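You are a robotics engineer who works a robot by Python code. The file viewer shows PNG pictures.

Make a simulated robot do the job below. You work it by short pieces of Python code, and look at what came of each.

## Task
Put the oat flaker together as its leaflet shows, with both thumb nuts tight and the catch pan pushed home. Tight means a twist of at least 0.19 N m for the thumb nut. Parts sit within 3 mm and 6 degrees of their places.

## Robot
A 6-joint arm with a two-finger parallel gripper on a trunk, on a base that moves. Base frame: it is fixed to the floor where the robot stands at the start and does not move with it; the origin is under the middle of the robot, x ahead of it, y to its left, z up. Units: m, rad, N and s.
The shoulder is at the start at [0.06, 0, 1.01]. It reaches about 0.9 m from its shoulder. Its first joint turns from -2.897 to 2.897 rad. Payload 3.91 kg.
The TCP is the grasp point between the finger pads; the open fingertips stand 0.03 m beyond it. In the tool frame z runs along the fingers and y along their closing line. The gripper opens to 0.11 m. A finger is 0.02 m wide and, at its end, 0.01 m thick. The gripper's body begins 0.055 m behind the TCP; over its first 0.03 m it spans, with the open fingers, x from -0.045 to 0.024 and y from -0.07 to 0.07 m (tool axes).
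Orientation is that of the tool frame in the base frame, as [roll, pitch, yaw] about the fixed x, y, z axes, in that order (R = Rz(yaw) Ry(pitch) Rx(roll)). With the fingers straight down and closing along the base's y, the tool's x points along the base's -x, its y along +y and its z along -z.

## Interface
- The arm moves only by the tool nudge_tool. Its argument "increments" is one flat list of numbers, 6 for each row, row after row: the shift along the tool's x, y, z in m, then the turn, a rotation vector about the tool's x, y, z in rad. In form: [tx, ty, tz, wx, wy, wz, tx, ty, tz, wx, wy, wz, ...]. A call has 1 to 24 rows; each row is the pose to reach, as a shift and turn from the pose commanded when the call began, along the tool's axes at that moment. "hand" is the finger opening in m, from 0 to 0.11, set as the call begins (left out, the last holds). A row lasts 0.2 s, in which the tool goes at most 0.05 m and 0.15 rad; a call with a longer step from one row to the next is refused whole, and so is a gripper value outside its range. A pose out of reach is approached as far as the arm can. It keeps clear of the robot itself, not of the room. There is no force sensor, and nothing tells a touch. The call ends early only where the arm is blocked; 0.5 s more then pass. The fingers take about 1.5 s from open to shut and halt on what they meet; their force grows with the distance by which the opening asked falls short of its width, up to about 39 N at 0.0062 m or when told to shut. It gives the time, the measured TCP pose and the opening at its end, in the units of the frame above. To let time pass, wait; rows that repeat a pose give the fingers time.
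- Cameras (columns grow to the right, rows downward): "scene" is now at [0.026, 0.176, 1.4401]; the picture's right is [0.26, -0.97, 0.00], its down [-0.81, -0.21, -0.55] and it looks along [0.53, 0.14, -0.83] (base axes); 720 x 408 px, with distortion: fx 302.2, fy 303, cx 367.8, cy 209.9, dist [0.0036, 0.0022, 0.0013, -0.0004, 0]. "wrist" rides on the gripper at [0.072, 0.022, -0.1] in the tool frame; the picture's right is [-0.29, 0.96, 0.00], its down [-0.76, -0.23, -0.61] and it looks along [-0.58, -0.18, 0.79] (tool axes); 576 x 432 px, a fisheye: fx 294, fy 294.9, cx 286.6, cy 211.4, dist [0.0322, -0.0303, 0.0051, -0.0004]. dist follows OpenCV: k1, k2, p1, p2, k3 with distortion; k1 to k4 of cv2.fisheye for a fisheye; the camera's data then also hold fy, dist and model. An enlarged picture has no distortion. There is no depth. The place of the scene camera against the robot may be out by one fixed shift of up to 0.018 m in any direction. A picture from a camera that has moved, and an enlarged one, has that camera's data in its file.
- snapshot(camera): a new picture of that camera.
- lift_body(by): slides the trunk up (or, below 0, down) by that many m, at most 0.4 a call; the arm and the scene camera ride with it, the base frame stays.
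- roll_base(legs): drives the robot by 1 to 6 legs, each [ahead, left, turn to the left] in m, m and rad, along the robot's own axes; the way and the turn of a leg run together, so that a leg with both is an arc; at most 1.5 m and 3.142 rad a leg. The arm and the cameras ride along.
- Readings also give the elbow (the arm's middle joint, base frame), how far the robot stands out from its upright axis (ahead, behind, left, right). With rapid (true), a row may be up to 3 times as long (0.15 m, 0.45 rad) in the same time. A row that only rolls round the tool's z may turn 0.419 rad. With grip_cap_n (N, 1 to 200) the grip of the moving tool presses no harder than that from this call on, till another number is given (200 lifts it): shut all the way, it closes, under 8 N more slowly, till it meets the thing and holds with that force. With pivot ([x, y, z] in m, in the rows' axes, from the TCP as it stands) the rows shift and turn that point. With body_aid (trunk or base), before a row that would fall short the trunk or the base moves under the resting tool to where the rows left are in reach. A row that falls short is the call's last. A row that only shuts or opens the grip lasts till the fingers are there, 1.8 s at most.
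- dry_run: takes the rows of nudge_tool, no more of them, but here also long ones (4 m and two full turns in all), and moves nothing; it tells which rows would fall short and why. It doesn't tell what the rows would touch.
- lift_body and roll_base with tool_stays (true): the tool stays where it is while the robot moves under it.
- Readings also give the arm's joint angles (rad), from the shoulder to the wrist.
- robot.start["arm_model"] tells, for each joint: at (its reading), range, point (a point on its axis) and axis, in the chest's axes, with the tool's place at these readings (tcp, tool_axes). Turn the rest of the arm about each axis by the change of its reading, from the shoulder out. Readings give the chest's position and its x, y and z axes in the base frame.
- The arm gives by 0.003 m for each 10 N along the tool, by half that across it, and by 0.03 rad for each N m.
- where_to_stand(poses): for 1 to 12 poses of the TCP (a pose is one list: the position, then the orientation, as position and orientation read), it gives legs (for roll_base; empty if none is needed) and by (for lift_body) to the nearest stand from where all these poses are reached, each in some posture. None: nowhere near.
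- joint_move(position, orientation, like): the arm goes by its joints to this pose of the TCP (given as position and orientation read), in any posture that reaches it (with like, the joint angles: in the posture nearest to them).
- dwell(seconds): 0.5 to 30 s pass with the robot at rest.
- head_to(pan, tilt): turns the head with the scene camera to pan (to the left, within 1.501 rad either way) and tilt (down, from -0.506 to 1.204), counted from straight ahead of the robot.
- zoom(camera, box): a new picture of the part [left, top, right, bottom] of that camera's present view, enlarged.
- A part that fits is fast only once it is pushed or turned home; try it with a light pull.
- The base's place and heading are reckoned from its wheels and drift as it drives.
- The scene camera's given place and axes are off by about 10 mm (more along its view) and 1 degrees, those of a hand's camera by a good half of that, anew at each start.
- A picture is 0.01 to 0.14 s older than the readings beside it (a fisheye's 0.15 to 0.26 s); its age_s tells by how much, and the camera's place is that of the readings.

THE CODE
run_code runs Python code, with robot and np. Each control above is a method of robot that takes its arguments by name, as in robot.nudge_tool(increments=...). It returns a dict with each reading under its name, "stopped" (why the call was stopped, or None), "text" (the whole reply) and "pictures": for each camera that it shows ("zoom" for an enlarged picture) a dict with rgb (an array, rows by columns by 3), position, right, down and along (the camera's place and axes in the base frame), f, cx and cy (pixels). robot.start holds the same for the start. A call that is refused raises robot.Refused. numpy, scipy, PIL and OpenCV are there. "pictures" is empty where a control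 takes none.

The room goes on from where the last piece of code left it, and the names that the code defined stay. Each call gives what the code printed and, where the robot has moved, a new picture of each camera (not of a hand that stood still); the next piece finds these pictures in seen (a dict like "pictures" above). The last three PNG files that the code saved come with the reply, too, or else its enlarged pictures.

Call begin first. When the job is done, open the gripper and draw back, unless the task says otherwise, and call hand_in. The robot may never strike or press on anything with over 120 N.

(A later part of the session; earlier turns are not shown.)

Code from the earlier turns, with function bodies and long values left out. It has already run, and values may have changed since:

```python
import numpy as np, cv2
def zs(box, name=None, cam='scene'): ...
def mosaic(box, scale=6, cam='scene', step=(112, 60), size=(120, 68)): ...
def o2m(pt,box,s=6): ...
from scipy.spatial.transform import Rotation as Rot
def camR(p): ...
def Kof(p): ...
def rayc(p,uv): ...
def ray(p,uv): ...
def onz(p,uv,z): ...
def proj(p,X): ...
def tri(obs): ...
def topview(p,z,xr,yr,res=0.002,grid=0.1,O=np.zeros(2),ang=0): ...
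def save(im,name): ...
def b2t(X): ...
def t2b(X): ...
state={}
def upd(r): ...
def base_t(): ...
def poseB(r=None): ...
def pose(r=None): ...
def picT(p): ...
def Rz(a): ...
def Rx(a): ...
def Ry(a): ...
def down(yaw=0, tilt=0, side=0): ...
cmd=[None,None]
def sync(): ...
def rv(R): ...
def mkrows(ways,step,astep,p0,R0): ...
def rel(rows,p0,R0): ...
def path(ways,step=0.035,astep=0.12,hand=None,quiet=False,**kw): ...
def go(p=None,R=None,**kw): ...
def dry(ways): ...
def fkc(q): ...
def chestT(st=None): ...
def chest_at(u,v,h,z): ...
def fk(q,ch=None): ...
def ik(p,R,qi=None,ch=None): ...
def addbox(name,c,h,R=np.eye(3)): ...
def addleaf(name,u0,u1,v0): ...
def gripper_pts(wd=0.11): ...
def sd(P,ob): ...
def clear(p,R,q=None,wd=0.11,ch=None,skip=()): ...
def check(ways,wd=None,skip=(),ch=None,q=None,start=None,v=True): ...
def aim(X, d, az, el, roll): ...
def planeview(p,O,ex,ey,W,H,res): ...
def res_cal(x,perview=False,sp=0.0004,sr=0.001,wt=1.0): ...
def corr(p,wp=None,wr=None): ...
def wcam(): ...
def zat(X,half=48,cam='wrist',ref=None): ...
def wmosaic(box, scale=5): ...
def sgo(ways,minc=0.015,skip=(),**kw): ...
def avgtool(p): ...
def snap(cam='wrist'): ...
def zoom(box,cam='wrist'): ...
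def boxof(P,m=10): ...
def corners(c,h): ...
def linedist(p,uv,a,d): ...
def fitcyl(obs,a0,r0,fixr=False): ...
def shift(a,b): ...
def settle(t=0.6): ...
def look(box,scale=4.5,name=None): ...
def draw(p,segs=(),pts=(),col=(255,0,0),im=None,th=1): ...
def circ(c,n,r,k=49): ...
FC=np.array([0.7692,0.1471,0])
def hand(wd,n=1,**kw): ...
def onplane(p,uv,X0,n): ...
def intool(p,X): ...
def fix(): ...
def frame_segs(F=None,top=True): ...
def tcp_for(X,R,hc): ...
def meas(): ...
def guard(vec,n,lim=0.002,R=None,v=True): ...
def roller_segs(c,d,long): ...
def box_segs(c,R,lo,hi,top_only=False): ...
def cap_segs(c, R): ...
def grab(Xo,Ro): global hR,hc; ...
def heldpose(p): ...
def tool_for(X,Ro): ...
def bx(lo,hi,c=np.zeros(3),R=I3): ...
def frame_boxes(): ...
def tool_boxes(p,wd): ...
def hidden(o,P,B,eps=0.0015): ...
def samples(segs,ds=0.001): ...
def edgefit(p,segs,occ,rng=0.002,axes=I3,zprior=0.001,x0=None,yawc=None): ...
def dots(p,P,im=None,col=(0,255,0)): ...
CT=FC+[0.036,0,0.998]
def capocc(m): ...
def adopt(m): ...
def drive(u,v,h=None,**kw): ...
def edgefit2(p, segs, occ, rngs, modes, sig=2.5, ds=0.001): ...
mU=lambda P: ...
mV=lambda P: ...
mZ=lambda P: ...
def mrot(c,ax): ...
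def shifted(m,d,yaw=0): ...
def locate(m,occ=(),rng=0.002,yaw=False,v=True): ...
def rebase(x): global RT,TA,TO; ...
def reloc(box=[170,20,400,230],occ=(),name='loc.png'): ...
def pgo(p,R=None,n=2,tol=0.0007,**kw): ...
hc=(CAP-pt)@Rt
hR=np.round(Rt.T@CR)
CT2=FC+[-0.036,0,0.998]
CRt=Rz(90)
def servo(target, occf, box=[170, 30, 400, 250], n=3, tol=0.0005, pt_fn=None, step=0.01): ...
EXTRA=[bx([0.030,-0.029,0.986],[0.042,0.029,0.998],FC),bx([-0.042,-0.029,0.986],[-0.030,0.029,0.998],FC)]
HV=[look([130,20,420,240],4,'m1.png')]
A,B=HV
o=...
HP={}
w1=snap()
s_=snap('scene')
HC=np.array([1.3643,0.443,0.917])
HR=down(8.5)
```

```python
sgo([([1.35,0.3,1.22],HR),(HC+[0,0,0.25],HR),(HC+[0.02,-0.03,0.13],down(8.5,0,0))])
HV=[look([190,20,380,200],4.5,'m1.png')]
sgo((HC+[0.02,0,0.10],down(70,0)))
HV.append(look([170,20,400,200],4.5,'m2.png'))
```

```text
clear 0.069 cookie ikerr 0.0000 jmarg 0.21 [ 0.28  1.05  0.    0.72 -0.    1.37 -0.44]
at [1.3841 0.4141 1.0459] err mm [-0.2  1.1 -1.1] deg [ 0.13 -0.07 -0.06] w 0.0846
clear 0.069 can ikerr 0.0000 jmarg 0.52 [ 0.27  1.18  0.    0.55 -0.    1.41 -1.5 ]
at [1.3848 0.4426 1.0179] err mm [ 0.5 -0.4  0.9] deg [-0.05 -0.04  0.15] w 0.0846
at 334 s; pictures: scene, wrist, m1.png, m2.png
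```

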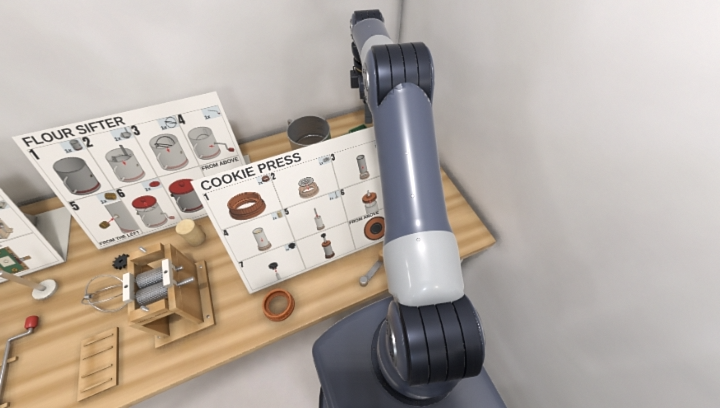

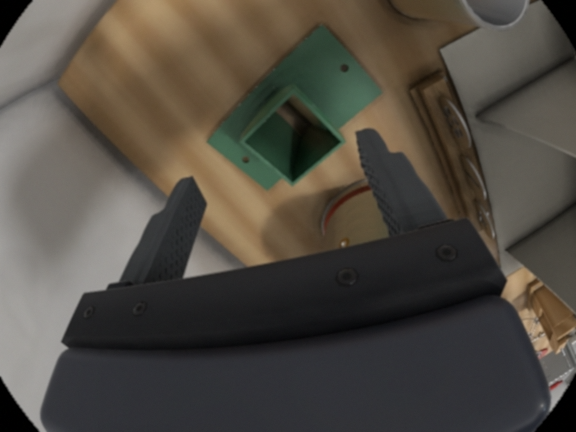

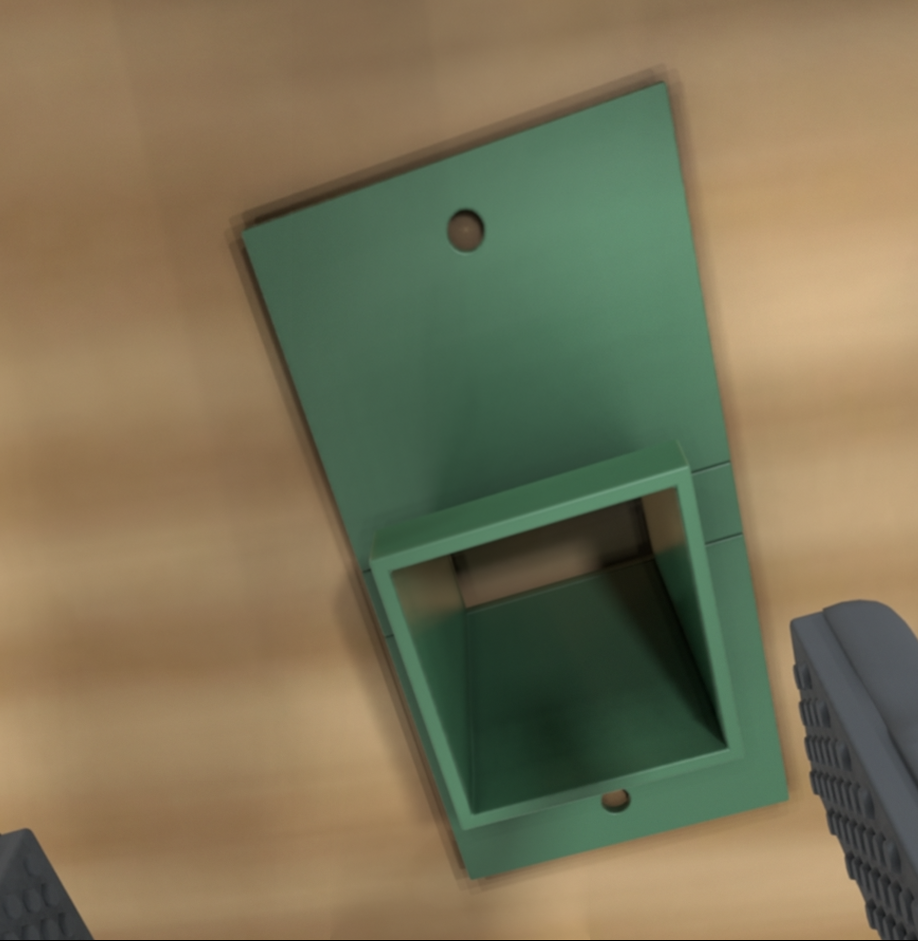

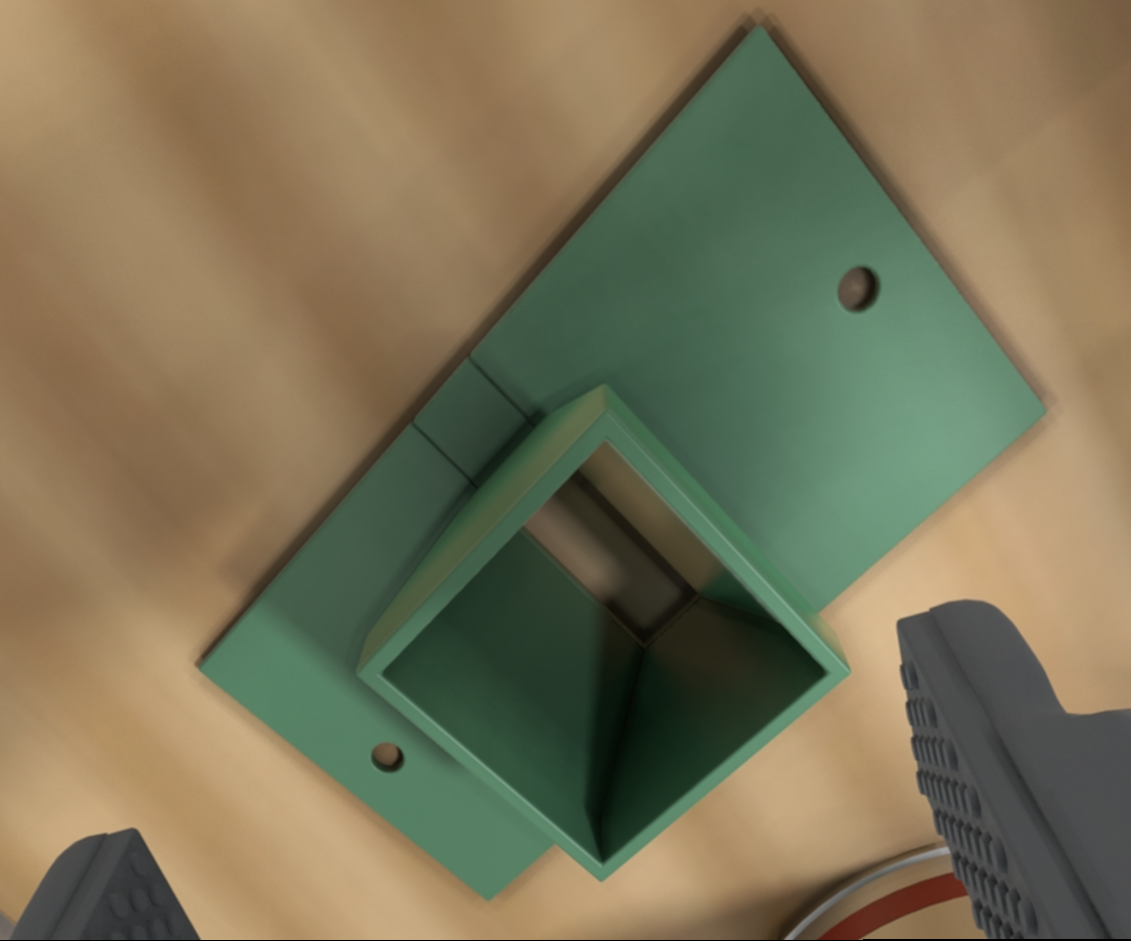

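```python
A,B=HV
o={'pl_fr':[(A,(243,233)),(B,(760,24))],'pl_fl':[(A,(665,83)),(B,(1047,410))],'pl_rl':[(A,(788,799)),(B,(488,900))],'pl_rr':[(A,(472,879)),(B,(198,667))],'holeF':[(A,(466,231)),(B,(858,289))],'holeR':[(A,(616,798)),(B,(388,757))],
'in_fr':[(A,(389,571)),(B,(605,440))],'in_fl':[(A,(678,486)),(B,(827,673))],'in_rl':[(A,(729,747)),(B,(602,862))],'in_rr':[(A,(473,813)),(B,(383,675))],
'top_fr':[(A,(371,563)),(B,(607,410))],'top_fl':[(A,(690,469)),(B,(851,672))],'top_rr':[(A,(464,829)),(B,(357,673))],'top_rl':[(A,(743,753)),(B,(602,882))],'rim_low':[(A,(373,530)),(B,(604,384))]}
HP={}
for k,v in o.items():
    HP[k],e=tri(v);print(k,HP[k],e)
d=HP['holeR']-HP['holeF'];ang=np.degrees(np.arctan2(-d[0],d[1]));c0=(HP['holeR']+HP['holeF'])/2;print(ang,np.linalg.norm(d),c0)
for k in HP: print(k,np.round((HP[k]-c0)@Rz(ang)*1000,1))
```

```text
pl_fr [1.4175 0.3741 0.8568] [array([-2.8, -2.8]), array([-1.5,  5. ])]
pl_fl [1.3358 0.3615 0.856 ] [array([-2.4, -3.4]), array([-1.8,  3.8])]
pl_rl [1.3125 0.5141 0.8559] [array([-1.2, -2.4]), array([-1.1,  2.6])]
pl_rr [1.3942 0.5271 0.8548] [array([-1.7, -2.9]), array([-1.5,  3.9])]
holeF [1.3749 0.3799 0.8564] [array([-1.9, -2.3]), array([-1.2,  3.2])]
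holeR [1.355  0.5081 0.8558] [array([-1. , -1.8]), array([-0.9,  2.2])]
in_fr [1.3944 0.4225 0.9158] [array([-1.1, -1.4]), array([-0.8,  2.2])]
in_fl [1.343  0.4148 0.915 ] [array([-1.9, -2.9]), array([-1.5,  3.3])]
in_rl [1.3353 0.4657 0.9148] [array([-1.9, -3.3]), array([-1.6,  3.7])]
in_rr [1.3863 0.4727 0.9165] [array([-1.3, -2. ]), array([-1.1,  2.8])]
top_fr [1.3975 0.4201 0.9163] [array([-2.6, -3.2]), array([-1.7,  5. ])]
top_fl [1.3411 0.4117 0.916 ] [array([-2.8, -4.2]), array([-2.2,  5. ])]
top_rr [1.3888 0.4764 0.9156] [array([-1.8, -2.8]), array([-1.5,  3.9])]
top_rl [1.3325 0.4675 0.9155] [array([-0.6, -1.2]), array([-0.6,  1.3])]
rim_low [1.3977 0.4199 0.9005] [array([-1. , -1.2]), array([-0.6,  1.8])]
8.805839183959188 0.1297097194424751 [1.3649 0.444  0.8561]
pl_fr [ 41.3 -77.1   0.7]
pl_fl [-41.4 -77.   -0.1]
pl_rl [-41.1  77.3  -0.2]
pl_rr [41.7 77.7 -1.3]
holeF [  0.  -64.9   0.3]
holeR [ 0.  64.9 -0.3]
in_fr [ 25.8 -25.8  59.7]
in_fl [-26.2 -25.5  58.9]
in_rl [-26.   26.   58.7]
in_rr [25.6 25.1 60.4]
top_fr [ 28.5 -28.6  60.2]
top_fl [-28.5 -28.2  59.9]
top_rr [28.5 28.4 59.5]
top_rl [-28.5  28.2  59.4]
rim_low [ 28.7 -28.8  44.4]
at 334 s; pictures: none, as the robot has not moved
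```

```python
def hop_segs(c,R):  # c: centre of plate's top face
    S=box_segs(c,R,[-0.0416,-0.0777,-0.004],[0.0416,0.0777,0],True)+box_segs(c,R,[-0.0286,-0.0286,0],[0.0286,0.0286,0.0602],True)+box_segs(c,R,[-0.026,-0.026,0],[0.026,0.026,0.0602],True)
    return S+[circ(c+R@[0,s_*0.0653,0],R[:,2],0.0036) for s_ in(-1,1)]
def hop_boxes(c,R): return [bx([-0.0416,-0.0777,-0.004],[0.0416,0.0777,0],c,R),bx([-0.0286,-0.0286,0.044],[0.0286,0.0286,0.0602],c,R),bx([-0.026,-0.019,0.02],[0.026,0.019,0.045],c,R),bx([-0.022,-0.01,0.0],[0.022,0.01,0.02],c,R)]
HO=np.array([1.3647,0.4445,0.855]);HOR=Rz(8.8)
sgo((HO+[0,0,0.13],down(8.8)),hand=0.076)
c,e,q=check([(HO+[0,0,0.076],down(8.8))],skip=('table',))
pgo(HO+[0,0,0.105],down(8.8),step=0.015)
m=look([170,20,400,250],4.5);save(draw(m,hop_segs(HO,HOR)),'m1.png')
```

```text
clear 0.043 can ikerr 0.0000 jmarg 0.53 [ 0.24  1.2   0.    0.61 -0.    1.33 -0.41]
at [1.3651 0.4449 0.9845] err mm [ 0.4  0.4 -0.5] deg [-0.01  0.03  0.04] w 0.0757
clear 0.026 can ikerr 0.0000 jmarg 0.59 [ 0.24  1.28  0.    0.62  0.    1.24 -0.41]
pgo err mm [-0.1 -0.1  0.3] deg [-0.02  0.06  0.19] iters 1
at 339 s; pictures: scene, wrist, m1.png
```

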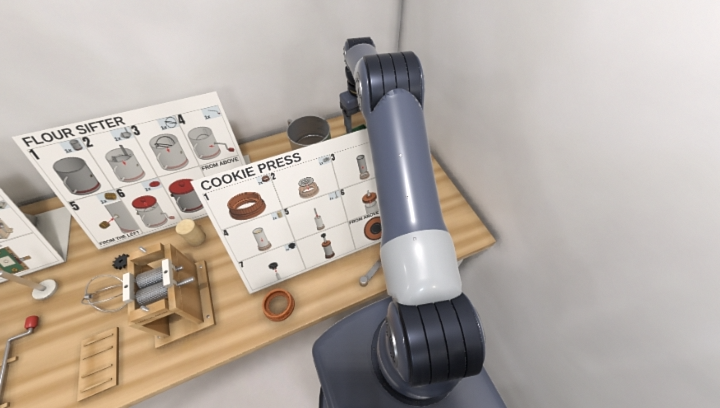

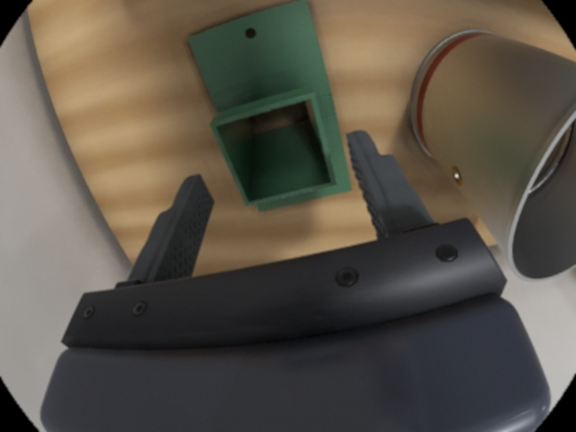

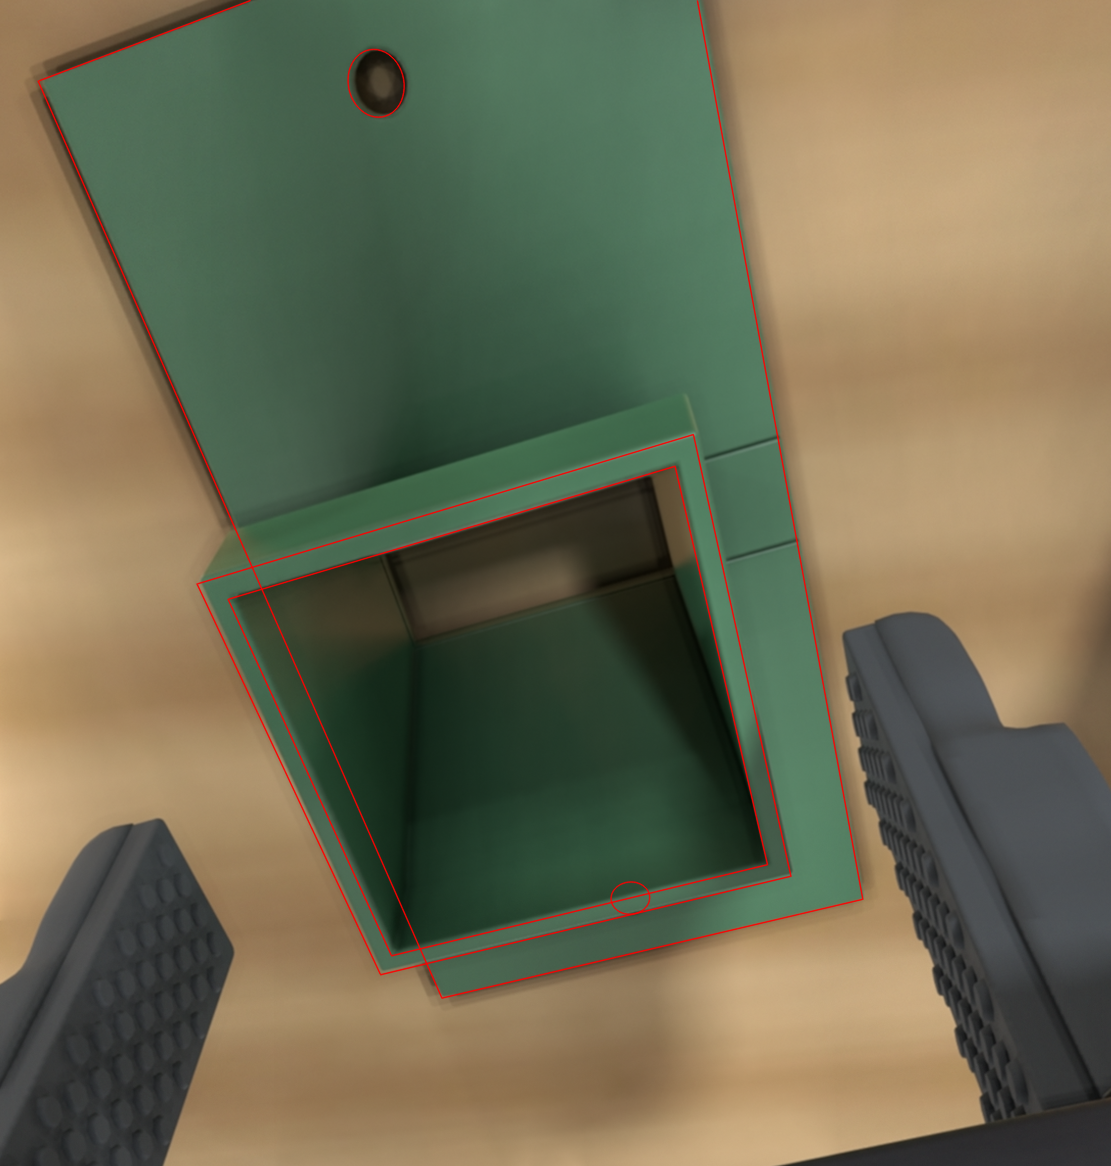

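```python
pgo(HO+[0,0,0.076],down(8.8),step=0.012,n=1)
hand(0.0);grab(HO,HOR)
go(cmd[0]+[0,0,0.04],step=0.012)
def fit_held(m,segf,boxf,modes='xyw',rng=0.002):
    global hc,hR
    c,R=heldpose(m);pt,Rt=m['tool'];md=[];rn=[]
    for k in modes:
        if k in'xyz': a=Rt[:,'xyz'.index(k)];md.append(lambda P,a=a:np.tile(a,(len(P),1)));rn.append((rng,rng/4))
        else: a=Rt[:,'uvw'.index(k)];md.append(mrot(c,a));rn.append((0.012,0.006))
    x,s_,bg,P=edgefit2(m,segf(c,R),boxf(c,R)+tool_boxes(m,state['gripper_width']),rn,md)
    for k,v in zip(modes,x):
        if k in'xyz': hc=hc+np.eye(3)['xyz'.index(k)]*v
        else: hR=Rot.from_rotvec(np.eye(3)['uvw'.index(k)]*v).as_matrix()@hR
    print('held fit',modes,np.round(x*1000,2),'score %.2f/%.2f'%(s_,bg),'hc',hc)
m=look([160,0,400,250],4.5);fit_held(m,hop_segs,hop_boxes,'xyzvw');save(draw(m,hop_segs(*heldpose(m))),'m1.png');print(np.degrees(rv(hR@np.round(hR).T)))
```

```text
pgo err mm [ 0.2  0.5 -0.5] deg [-0.18  0.01 -0.32] iters 1
width 0.0571
held at [ 0.0002 -0.0003  0.0757] [ 0.1048 -0.2024 -0.3216]
at [1.3641 0.4455 0.9712] err mm [-0.3  0.5  0.5] deg [-0.03  0.04  0.02] w 0.0571
held fit xyzvw [0.65 0.48 1.45 4.15 4.47] score 1.87/0.68 hc [0.0009 0.0001 0.0772]
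[ 0.104   0.0354 -0.0659]
at 346 s; pictures: scene, wrist, m1.png
```

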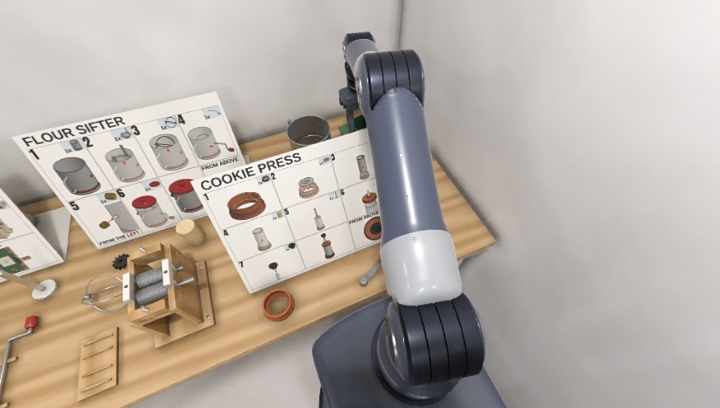

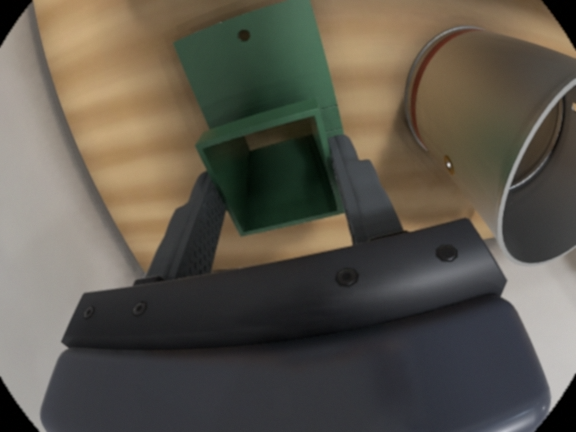

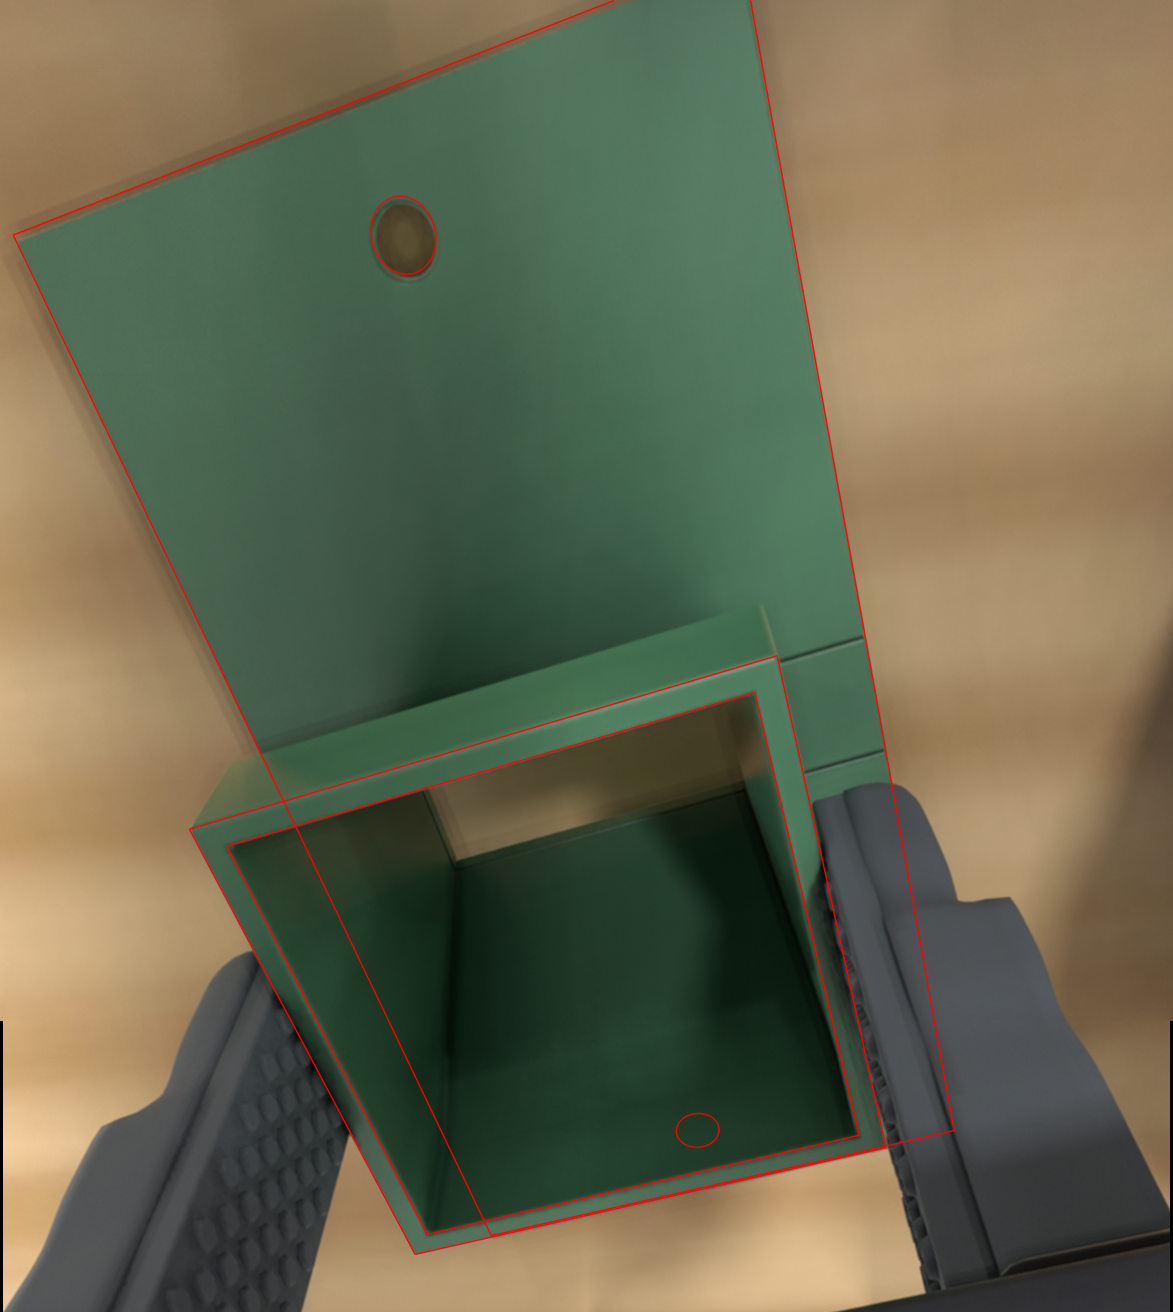

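```python
hc=np.array([0.0005,0.0,0.0768]);hR=np.round(hR)
HELDP=np.zeros((0,4))
_gp=gripper_pts
def gripper_pts(wd=0.11): return np.vstack([_gp(wd),HELDP])
HELDP=np.array([[*(hc+hR@[a,b,-0.002]),0.003] for a in np.linspace(-0.042,0.042,4) for b in np.linspace(-0.078,0.078,7)])
sgo([([1.365,0.44,1.12],down(8.8)),([1.36,0.38,1.22],down(5)),([1.35,0.34,1.25],down(0)),([1.28,0.12,1.25],down(0))],step=0.025)
drive(1.19,-0.36)
drive(0.84,-0.37,np.pi/2)
upd(robot.head_to(pan=-0.2,tilt=0.9));
```

```text
clear 0.046 cookie ikerr 0.0000 jmarg 0.30 [ 0.24  0.02  0.    1.61  0.    1.51 -0.25]
at [1.2811 0.1197 1.2497] err mm [ 1.1 -0.3 -0.3] deg [ 0.06 -0.15  0.19] w 0.0571
base [ 1.194  -0.3548  1.5555] tool [1.2715 0.0044 1.2488]
base [ 0.8444 -0.3757  1.5675] tool [ 0.9179 -0.0097  1.2492]
at 358 s; pictures: scene, wrist
```

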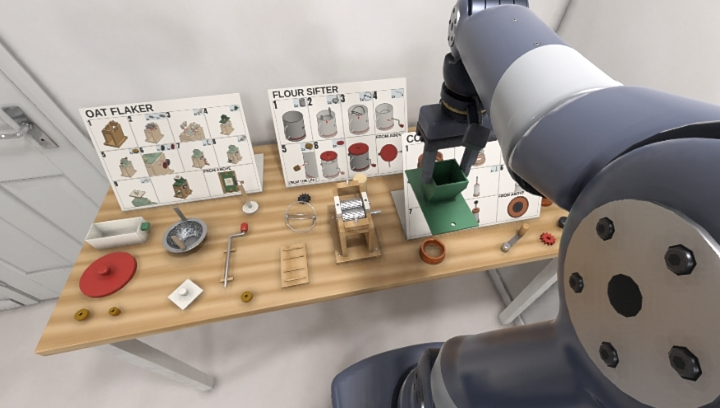

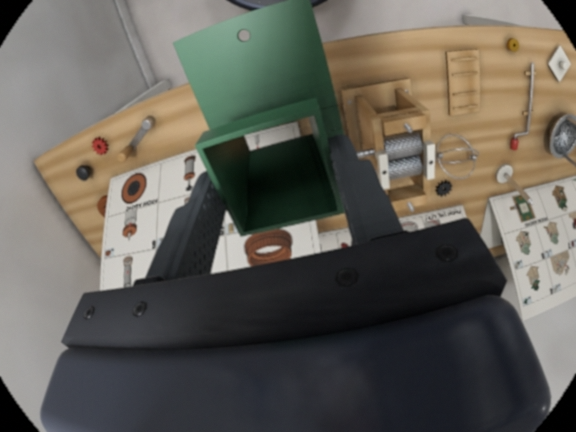

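```python
def hopocc(m): return hop_boxes(*heldpose(m))
sgo([([0.8,0.05,1.2],down(0)),([0.665,0.13,1.12],down(0))])
m=look([40,40,260,280],4);a=locate(m,hopocc(m),rng=0.015);b=locate(a,hopocc(a),yaw=True);rebase(a['x']);rebase(b['x']);save(dots(b,b['P']),'m1.png')
sgo(([0.85,0.10,1.12],down(0)))
m=look([300,10,500,200],4);b=locate(m,hopocc(m),yaw=True);save(dots(b,b['P']),'m2.png')
```

```text
clear 0.042 frame ikerr 0.0000 jmarg 0.53 [-0.38  0.57  0.    1.34  0.    1.24  0.38]
at [0.6607 0.1286 1.1209] err mm [-4.3 -1.4  0.9] deg [-0.23  0.03  0.3 ] w 0.0571
frame seen off by [6.5  4.96] score 1.50/0.81 n=691
frame seen off by [ 0.25  0.24 -4.98] score 2.11/1.02 n=724
clear 0.022 studs ikerr 0.0000 jmarg 0.79 [ 0.03  0.42  0.    1.55  0.    1.17 -0.03]
at [0.8492 0.0996 1.1196] err mm [-0.8 -0.4 -0.4] deg [-0.11 -0.03 -0.04] w 0.0571
frame seen off by [  1.79  -0.59 -11.27] score 1.61/0.86 n=718
at 365 s; pictures: scene, wrist, m1.png, m2.png
```

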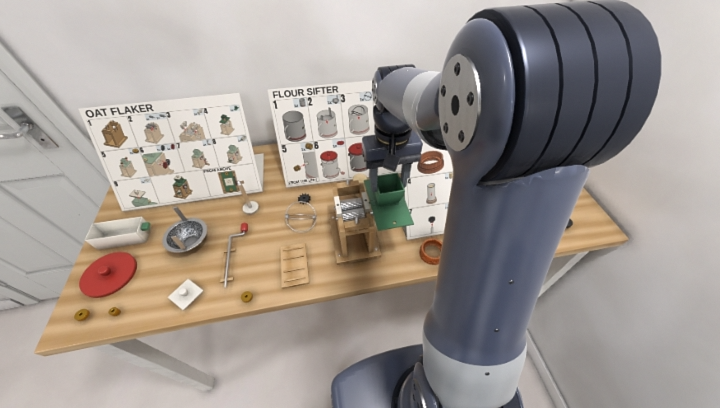

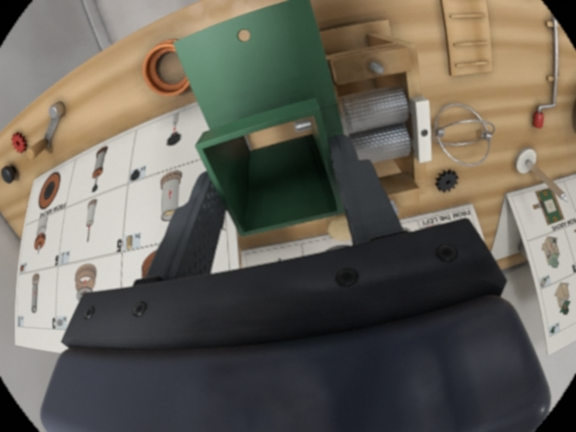

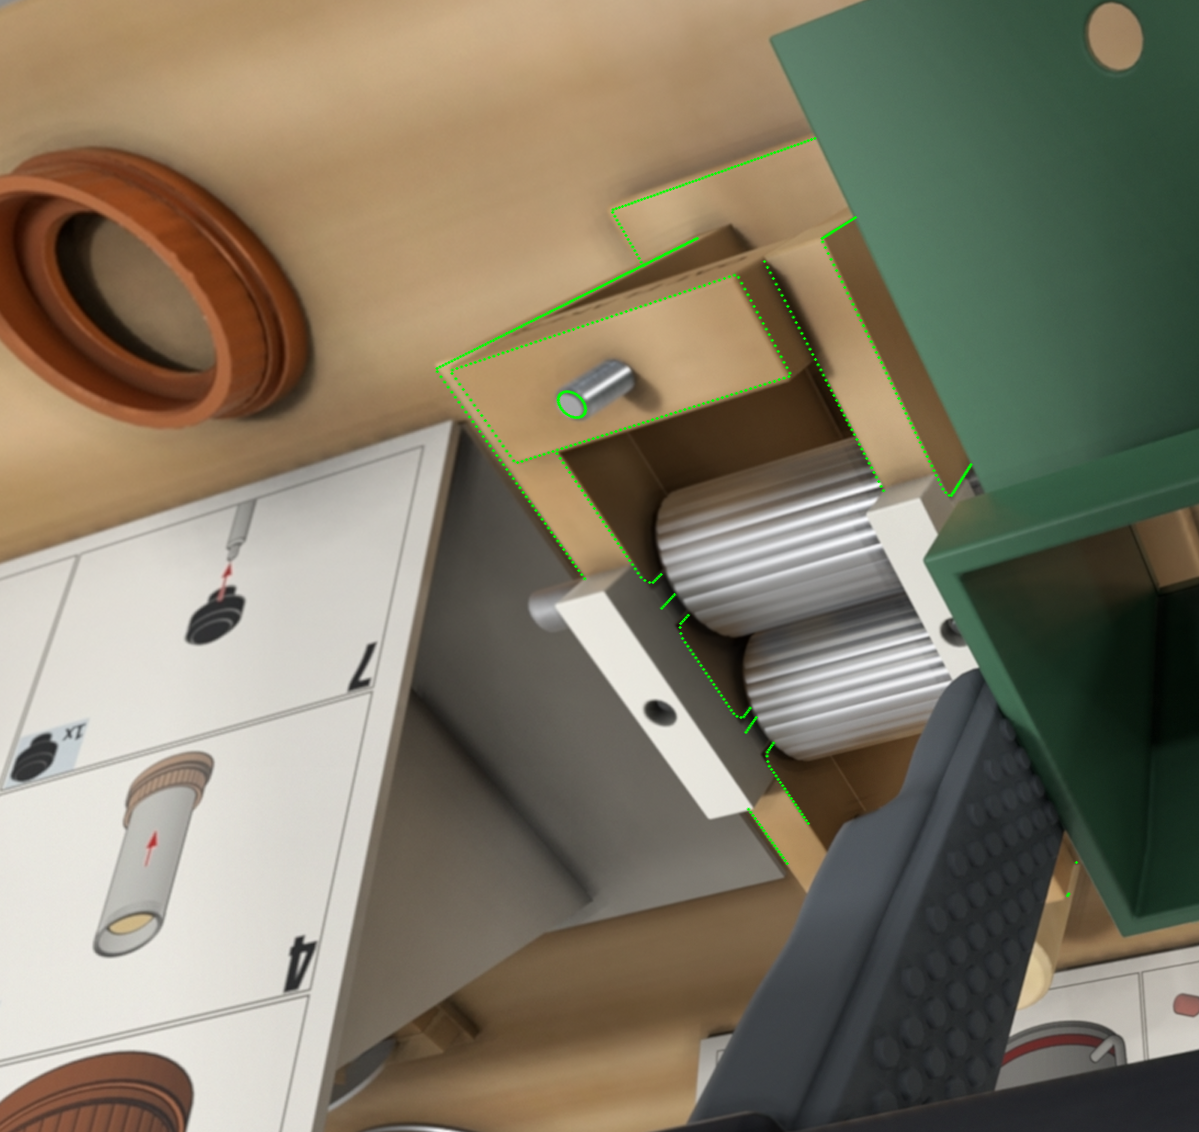

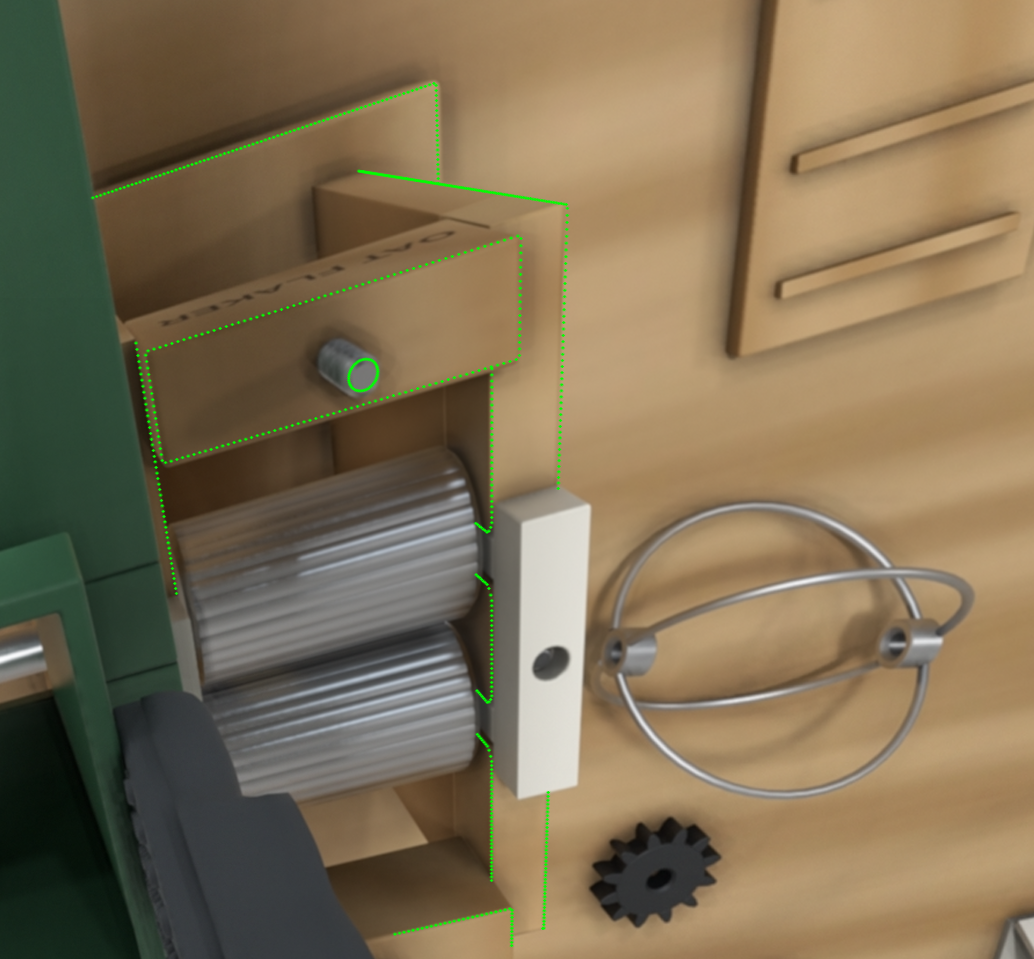

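```python
XSEG=box_segs(CT,CRt,[-0.029,-0.006,0],[0.029,0.006,0],True)+box_segs(CT2,CRt,[-0.029,-0.006,0],[0.029,0.006,0],True)+[circ(CT,[0,0,1],0.0033),circ(CT2,[0,0,1],0.0033)]
def fit4(m,occ):
    x,s_,bg,P=edgefit2(m,frame_segs()+XSEG,frame_boxes()+EXTRA+tool_boxes(m,state['gripper_width'])+list(occ),[(0.002,0.0004),(0.0016,0.0004),(0.002,0.001),(0.015,0.005)],[mU,mV,mZ,mrot(FC,[0,0,1.])])
    print('fit4',np.round(x*1000,2),'score %.2f/%.2f'%(s_,bg));return x
fit4(m,hopocc(m));locate(m,hopocc(m),yaw=True)
sgo(([0.86,0.12,1.16],down(0,0,-8)))
m=look([300,10,500,200],4);fit4(m,hopocc(m));b=locate(m,hopocc(m),yaw=True);save(dots(b,b['P']),'m1.png')
sgo([([0.77,0.12,1.15],down(0)),([0.64,0.13,1.16],down(0,0,10))])
m=look([40,40,260,280],4);fit4(m,hopocc(m));b=locate(m,hopocc(m),yaw=True);save(dots(b,b['P']),'m2.png')
```

```text
fit4 [ 0.92 -0.03 -0.09  3.94] score 1.81/0.91
frame seen off by [ 0.96 -0.06  3.85] score 1.81/0.91 n=917
clear 0.027 cookie ikerr 0.0000 jmarg 0.69 [ 0.12  0.44  0.    1.41  0.14  1.32 -0.15]
at [0.8583 0.1225 1.1587] err mm [-1.7  2.5 -1.3] deg [ 0.   -0.    0.13] w 0.0571
fit4 [ 1.21  0.26 -0.19  0.26] score 1.87/0.96
frame seen off by [1.28 0.24 0.3 ] score 1.87/0.97 n=787
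clear 0.044 cookie ikerr 0.0000 jmarg 0.55 [-0.48  0.61  0.    1.16 -0.16  1.46  0.5 ]
at [0.6366 0.1302 1.1619] err mm [-3.4  0.2  1.9] deg [-0.06  0.34 -0.21] w 0.0571
fit4 [-1.31 -0.17  1.64 -8.62] score 2.24/1.04
frame seen off by [ 0.03 -0.05 -7.01] score 2.23/1.06 n=646
at 369 s; pictures: scene, wrist, m1.png, m2.png
```

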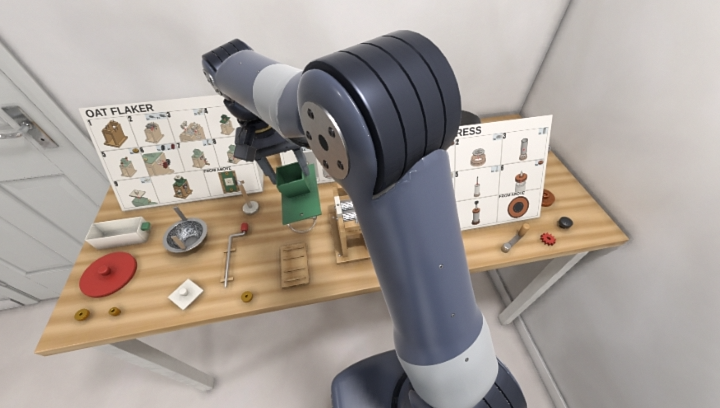

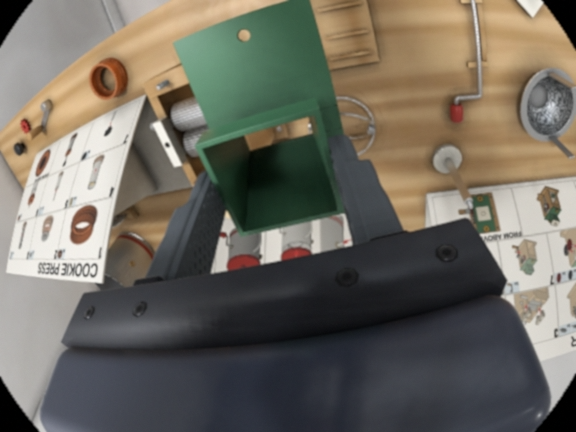

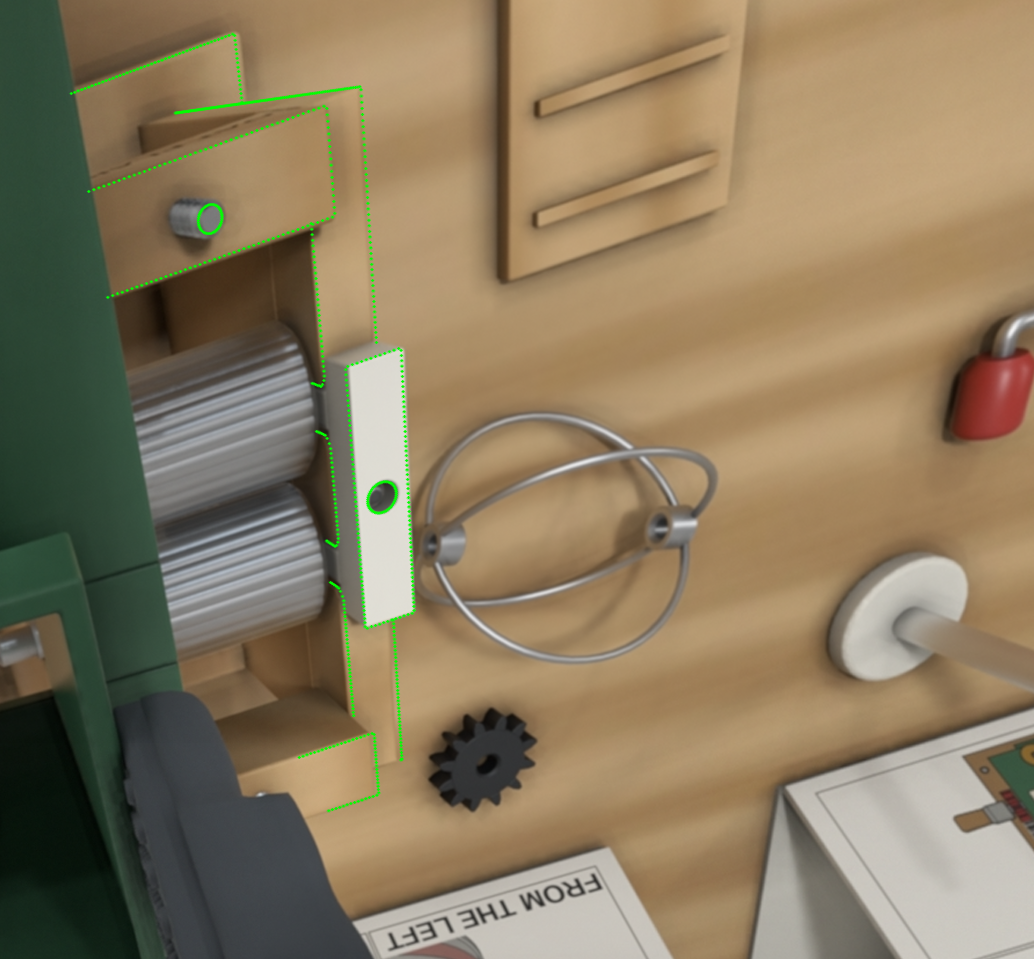

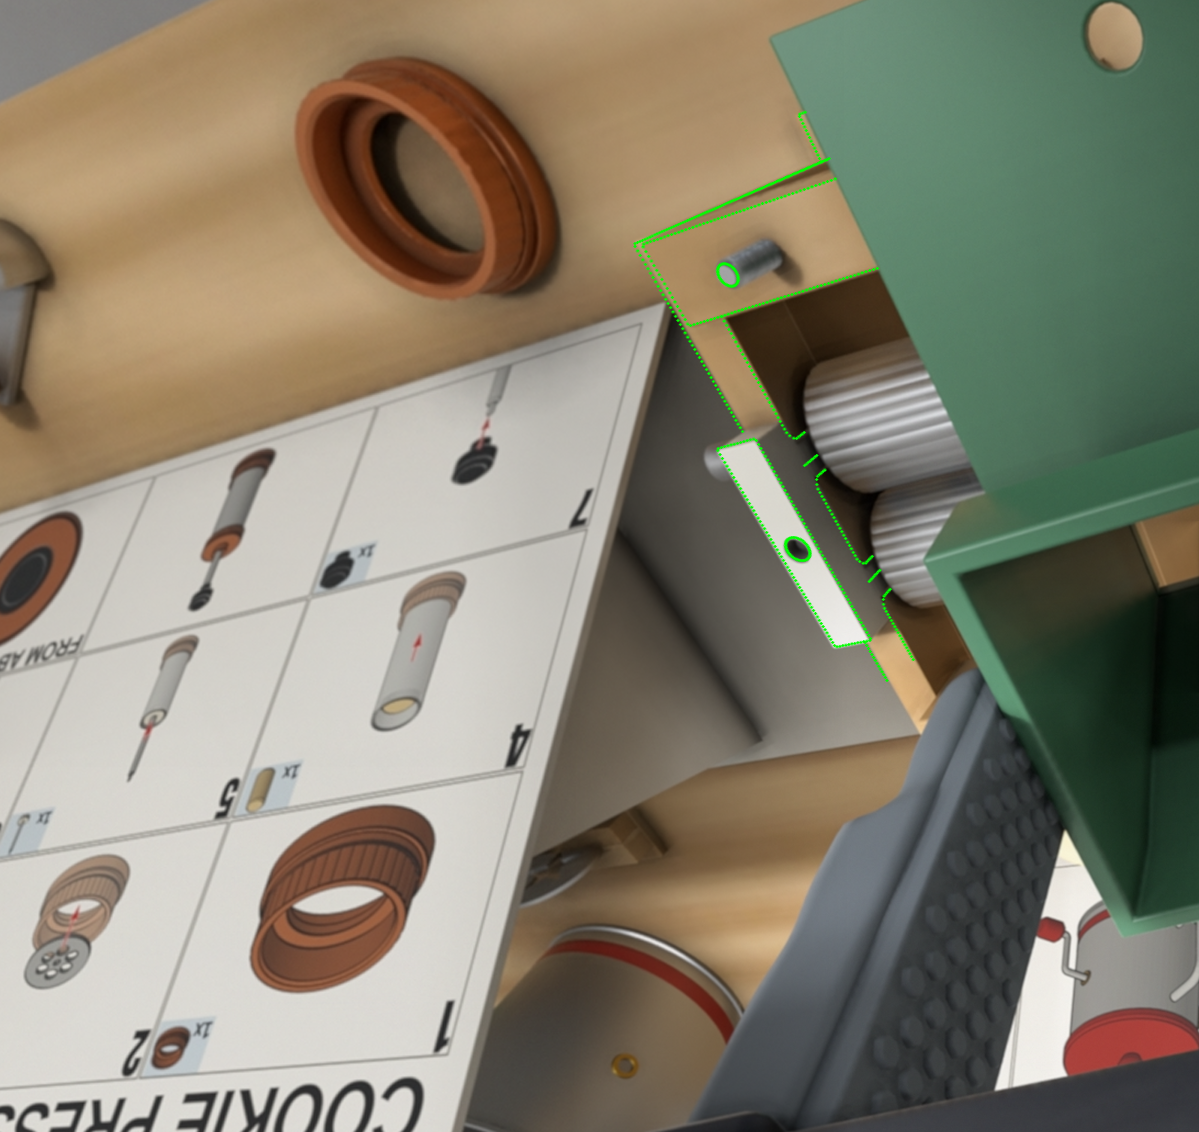

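```python
rebase([0.0006,0,-0.002])
HT=FC+[0,0,1.0025];HTR=np.eye(3)
p_,R_=tool_for(HT+[0,0,0.022],HTR);print(p_,R_)
sgo([([0.76,0.14,1.15],down(0)),(p_+[0,0,0.02],R_)])
pgo(p_,R_,step=0.01)
settle();z1=zat(FC+[0,-0.0655,1.02],30);z1=zoom([214,5,274,65])
c,R=heldpose(z1)
save(draw(z1,[circ(FC+[0,-0.0655,1.0167],[0,0,1],0.0022),circ(FC+[0,-0.0655,1.016],[0,0,1],0.003)],im=draw(z1,hop_segs(c,R)),col=(0,255,0)),'m1.png')
print(c-HT,np.degrees(rv(R)))
```

```text
[0.7692 0.1476 1.1013] [[ 0. -1.  0.]
 [-1.  0.  0.]
 [ 0.  0. -1.]]
clear 0.024 studs ikerr 0.0000 jmarg 0.59 [-0.14  0.55  0.    1.36  0.    1.23  0.15]
at [0.7677 0.1479 1.122 ] err mm [-1.5  0.3  0.7] deg [-0.23 -0.15  0.01] w 0.0571
pgo err mm [-0.8 -0.5  0.7] deg [-0.17 -0.19  0.02] iters 2
[-0.0005 -0.0007  0.0227] [-0.1733 -0.1916  0.0193]
at 374 s; pictures: scene, wrist, m1.png
```

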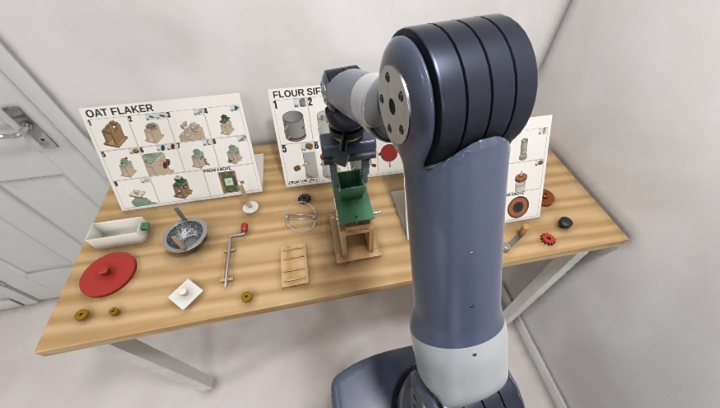

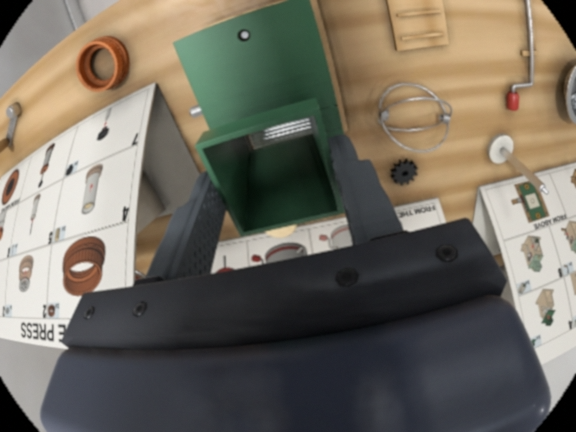

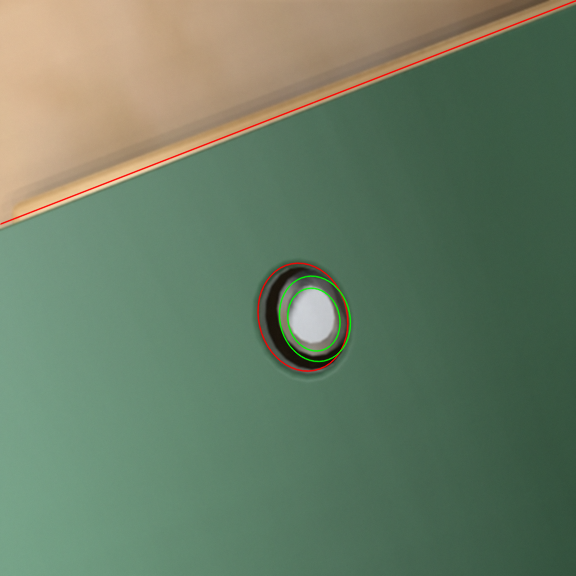

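```python
adopt(z1);go(cmd[0]+[0.0008,0.0002,-0.002])
settle();z1=zoom([214,5,274,65]);save(z1['rgb'],'m1.png')
ok=guard([0,0,-0.012],6,lim=0.0025)
settle();z1=zoom([214,5,274,65]);save(z1['rgb'],'m2.png');print(heldpose(z1)[0]-HT)
```

```text
at [0.7691 0.1481 1.099 ] err mm [-0.2  0.8 -1. ] deg [ 0.   -0.01 -0.  ] w 0.0571
1 [0.769  0.1474 1.0961] err [-0.2  0.1 -1.9] [ 0.   -0.04  0.  ] 0.0571
2 [0.7692 0.1474 1.0943] err [-0.1  0.1 -1.6] [ 0.01 -0.03  0.  ] 0.0571
3 [0.769  0.1458 1.0933] err [-0.2 -1.5 -0.7] [ 0.12  0.22 -0.17] 0.0571
4 [0.7698 0.1474 1.0917] err [ 0.6  0.  -0.3] [ 0.1   0.22 -0.14] 0.0571
5 [0.7691 0.1468 1.0892] err [-0.1 -0.5 -0.8] [ 0.18  0.06 -0.22] 0.0571
6 [0.7694 0.1473 1.0878] err [ 0.1 -0.  -0.2] [ 0.18  0.36 -0.06] 0.0571
[-0.0001 -0.0003  0.0084]
at 383 s; pictures: scene, wrist, m1.png, m2.png
```

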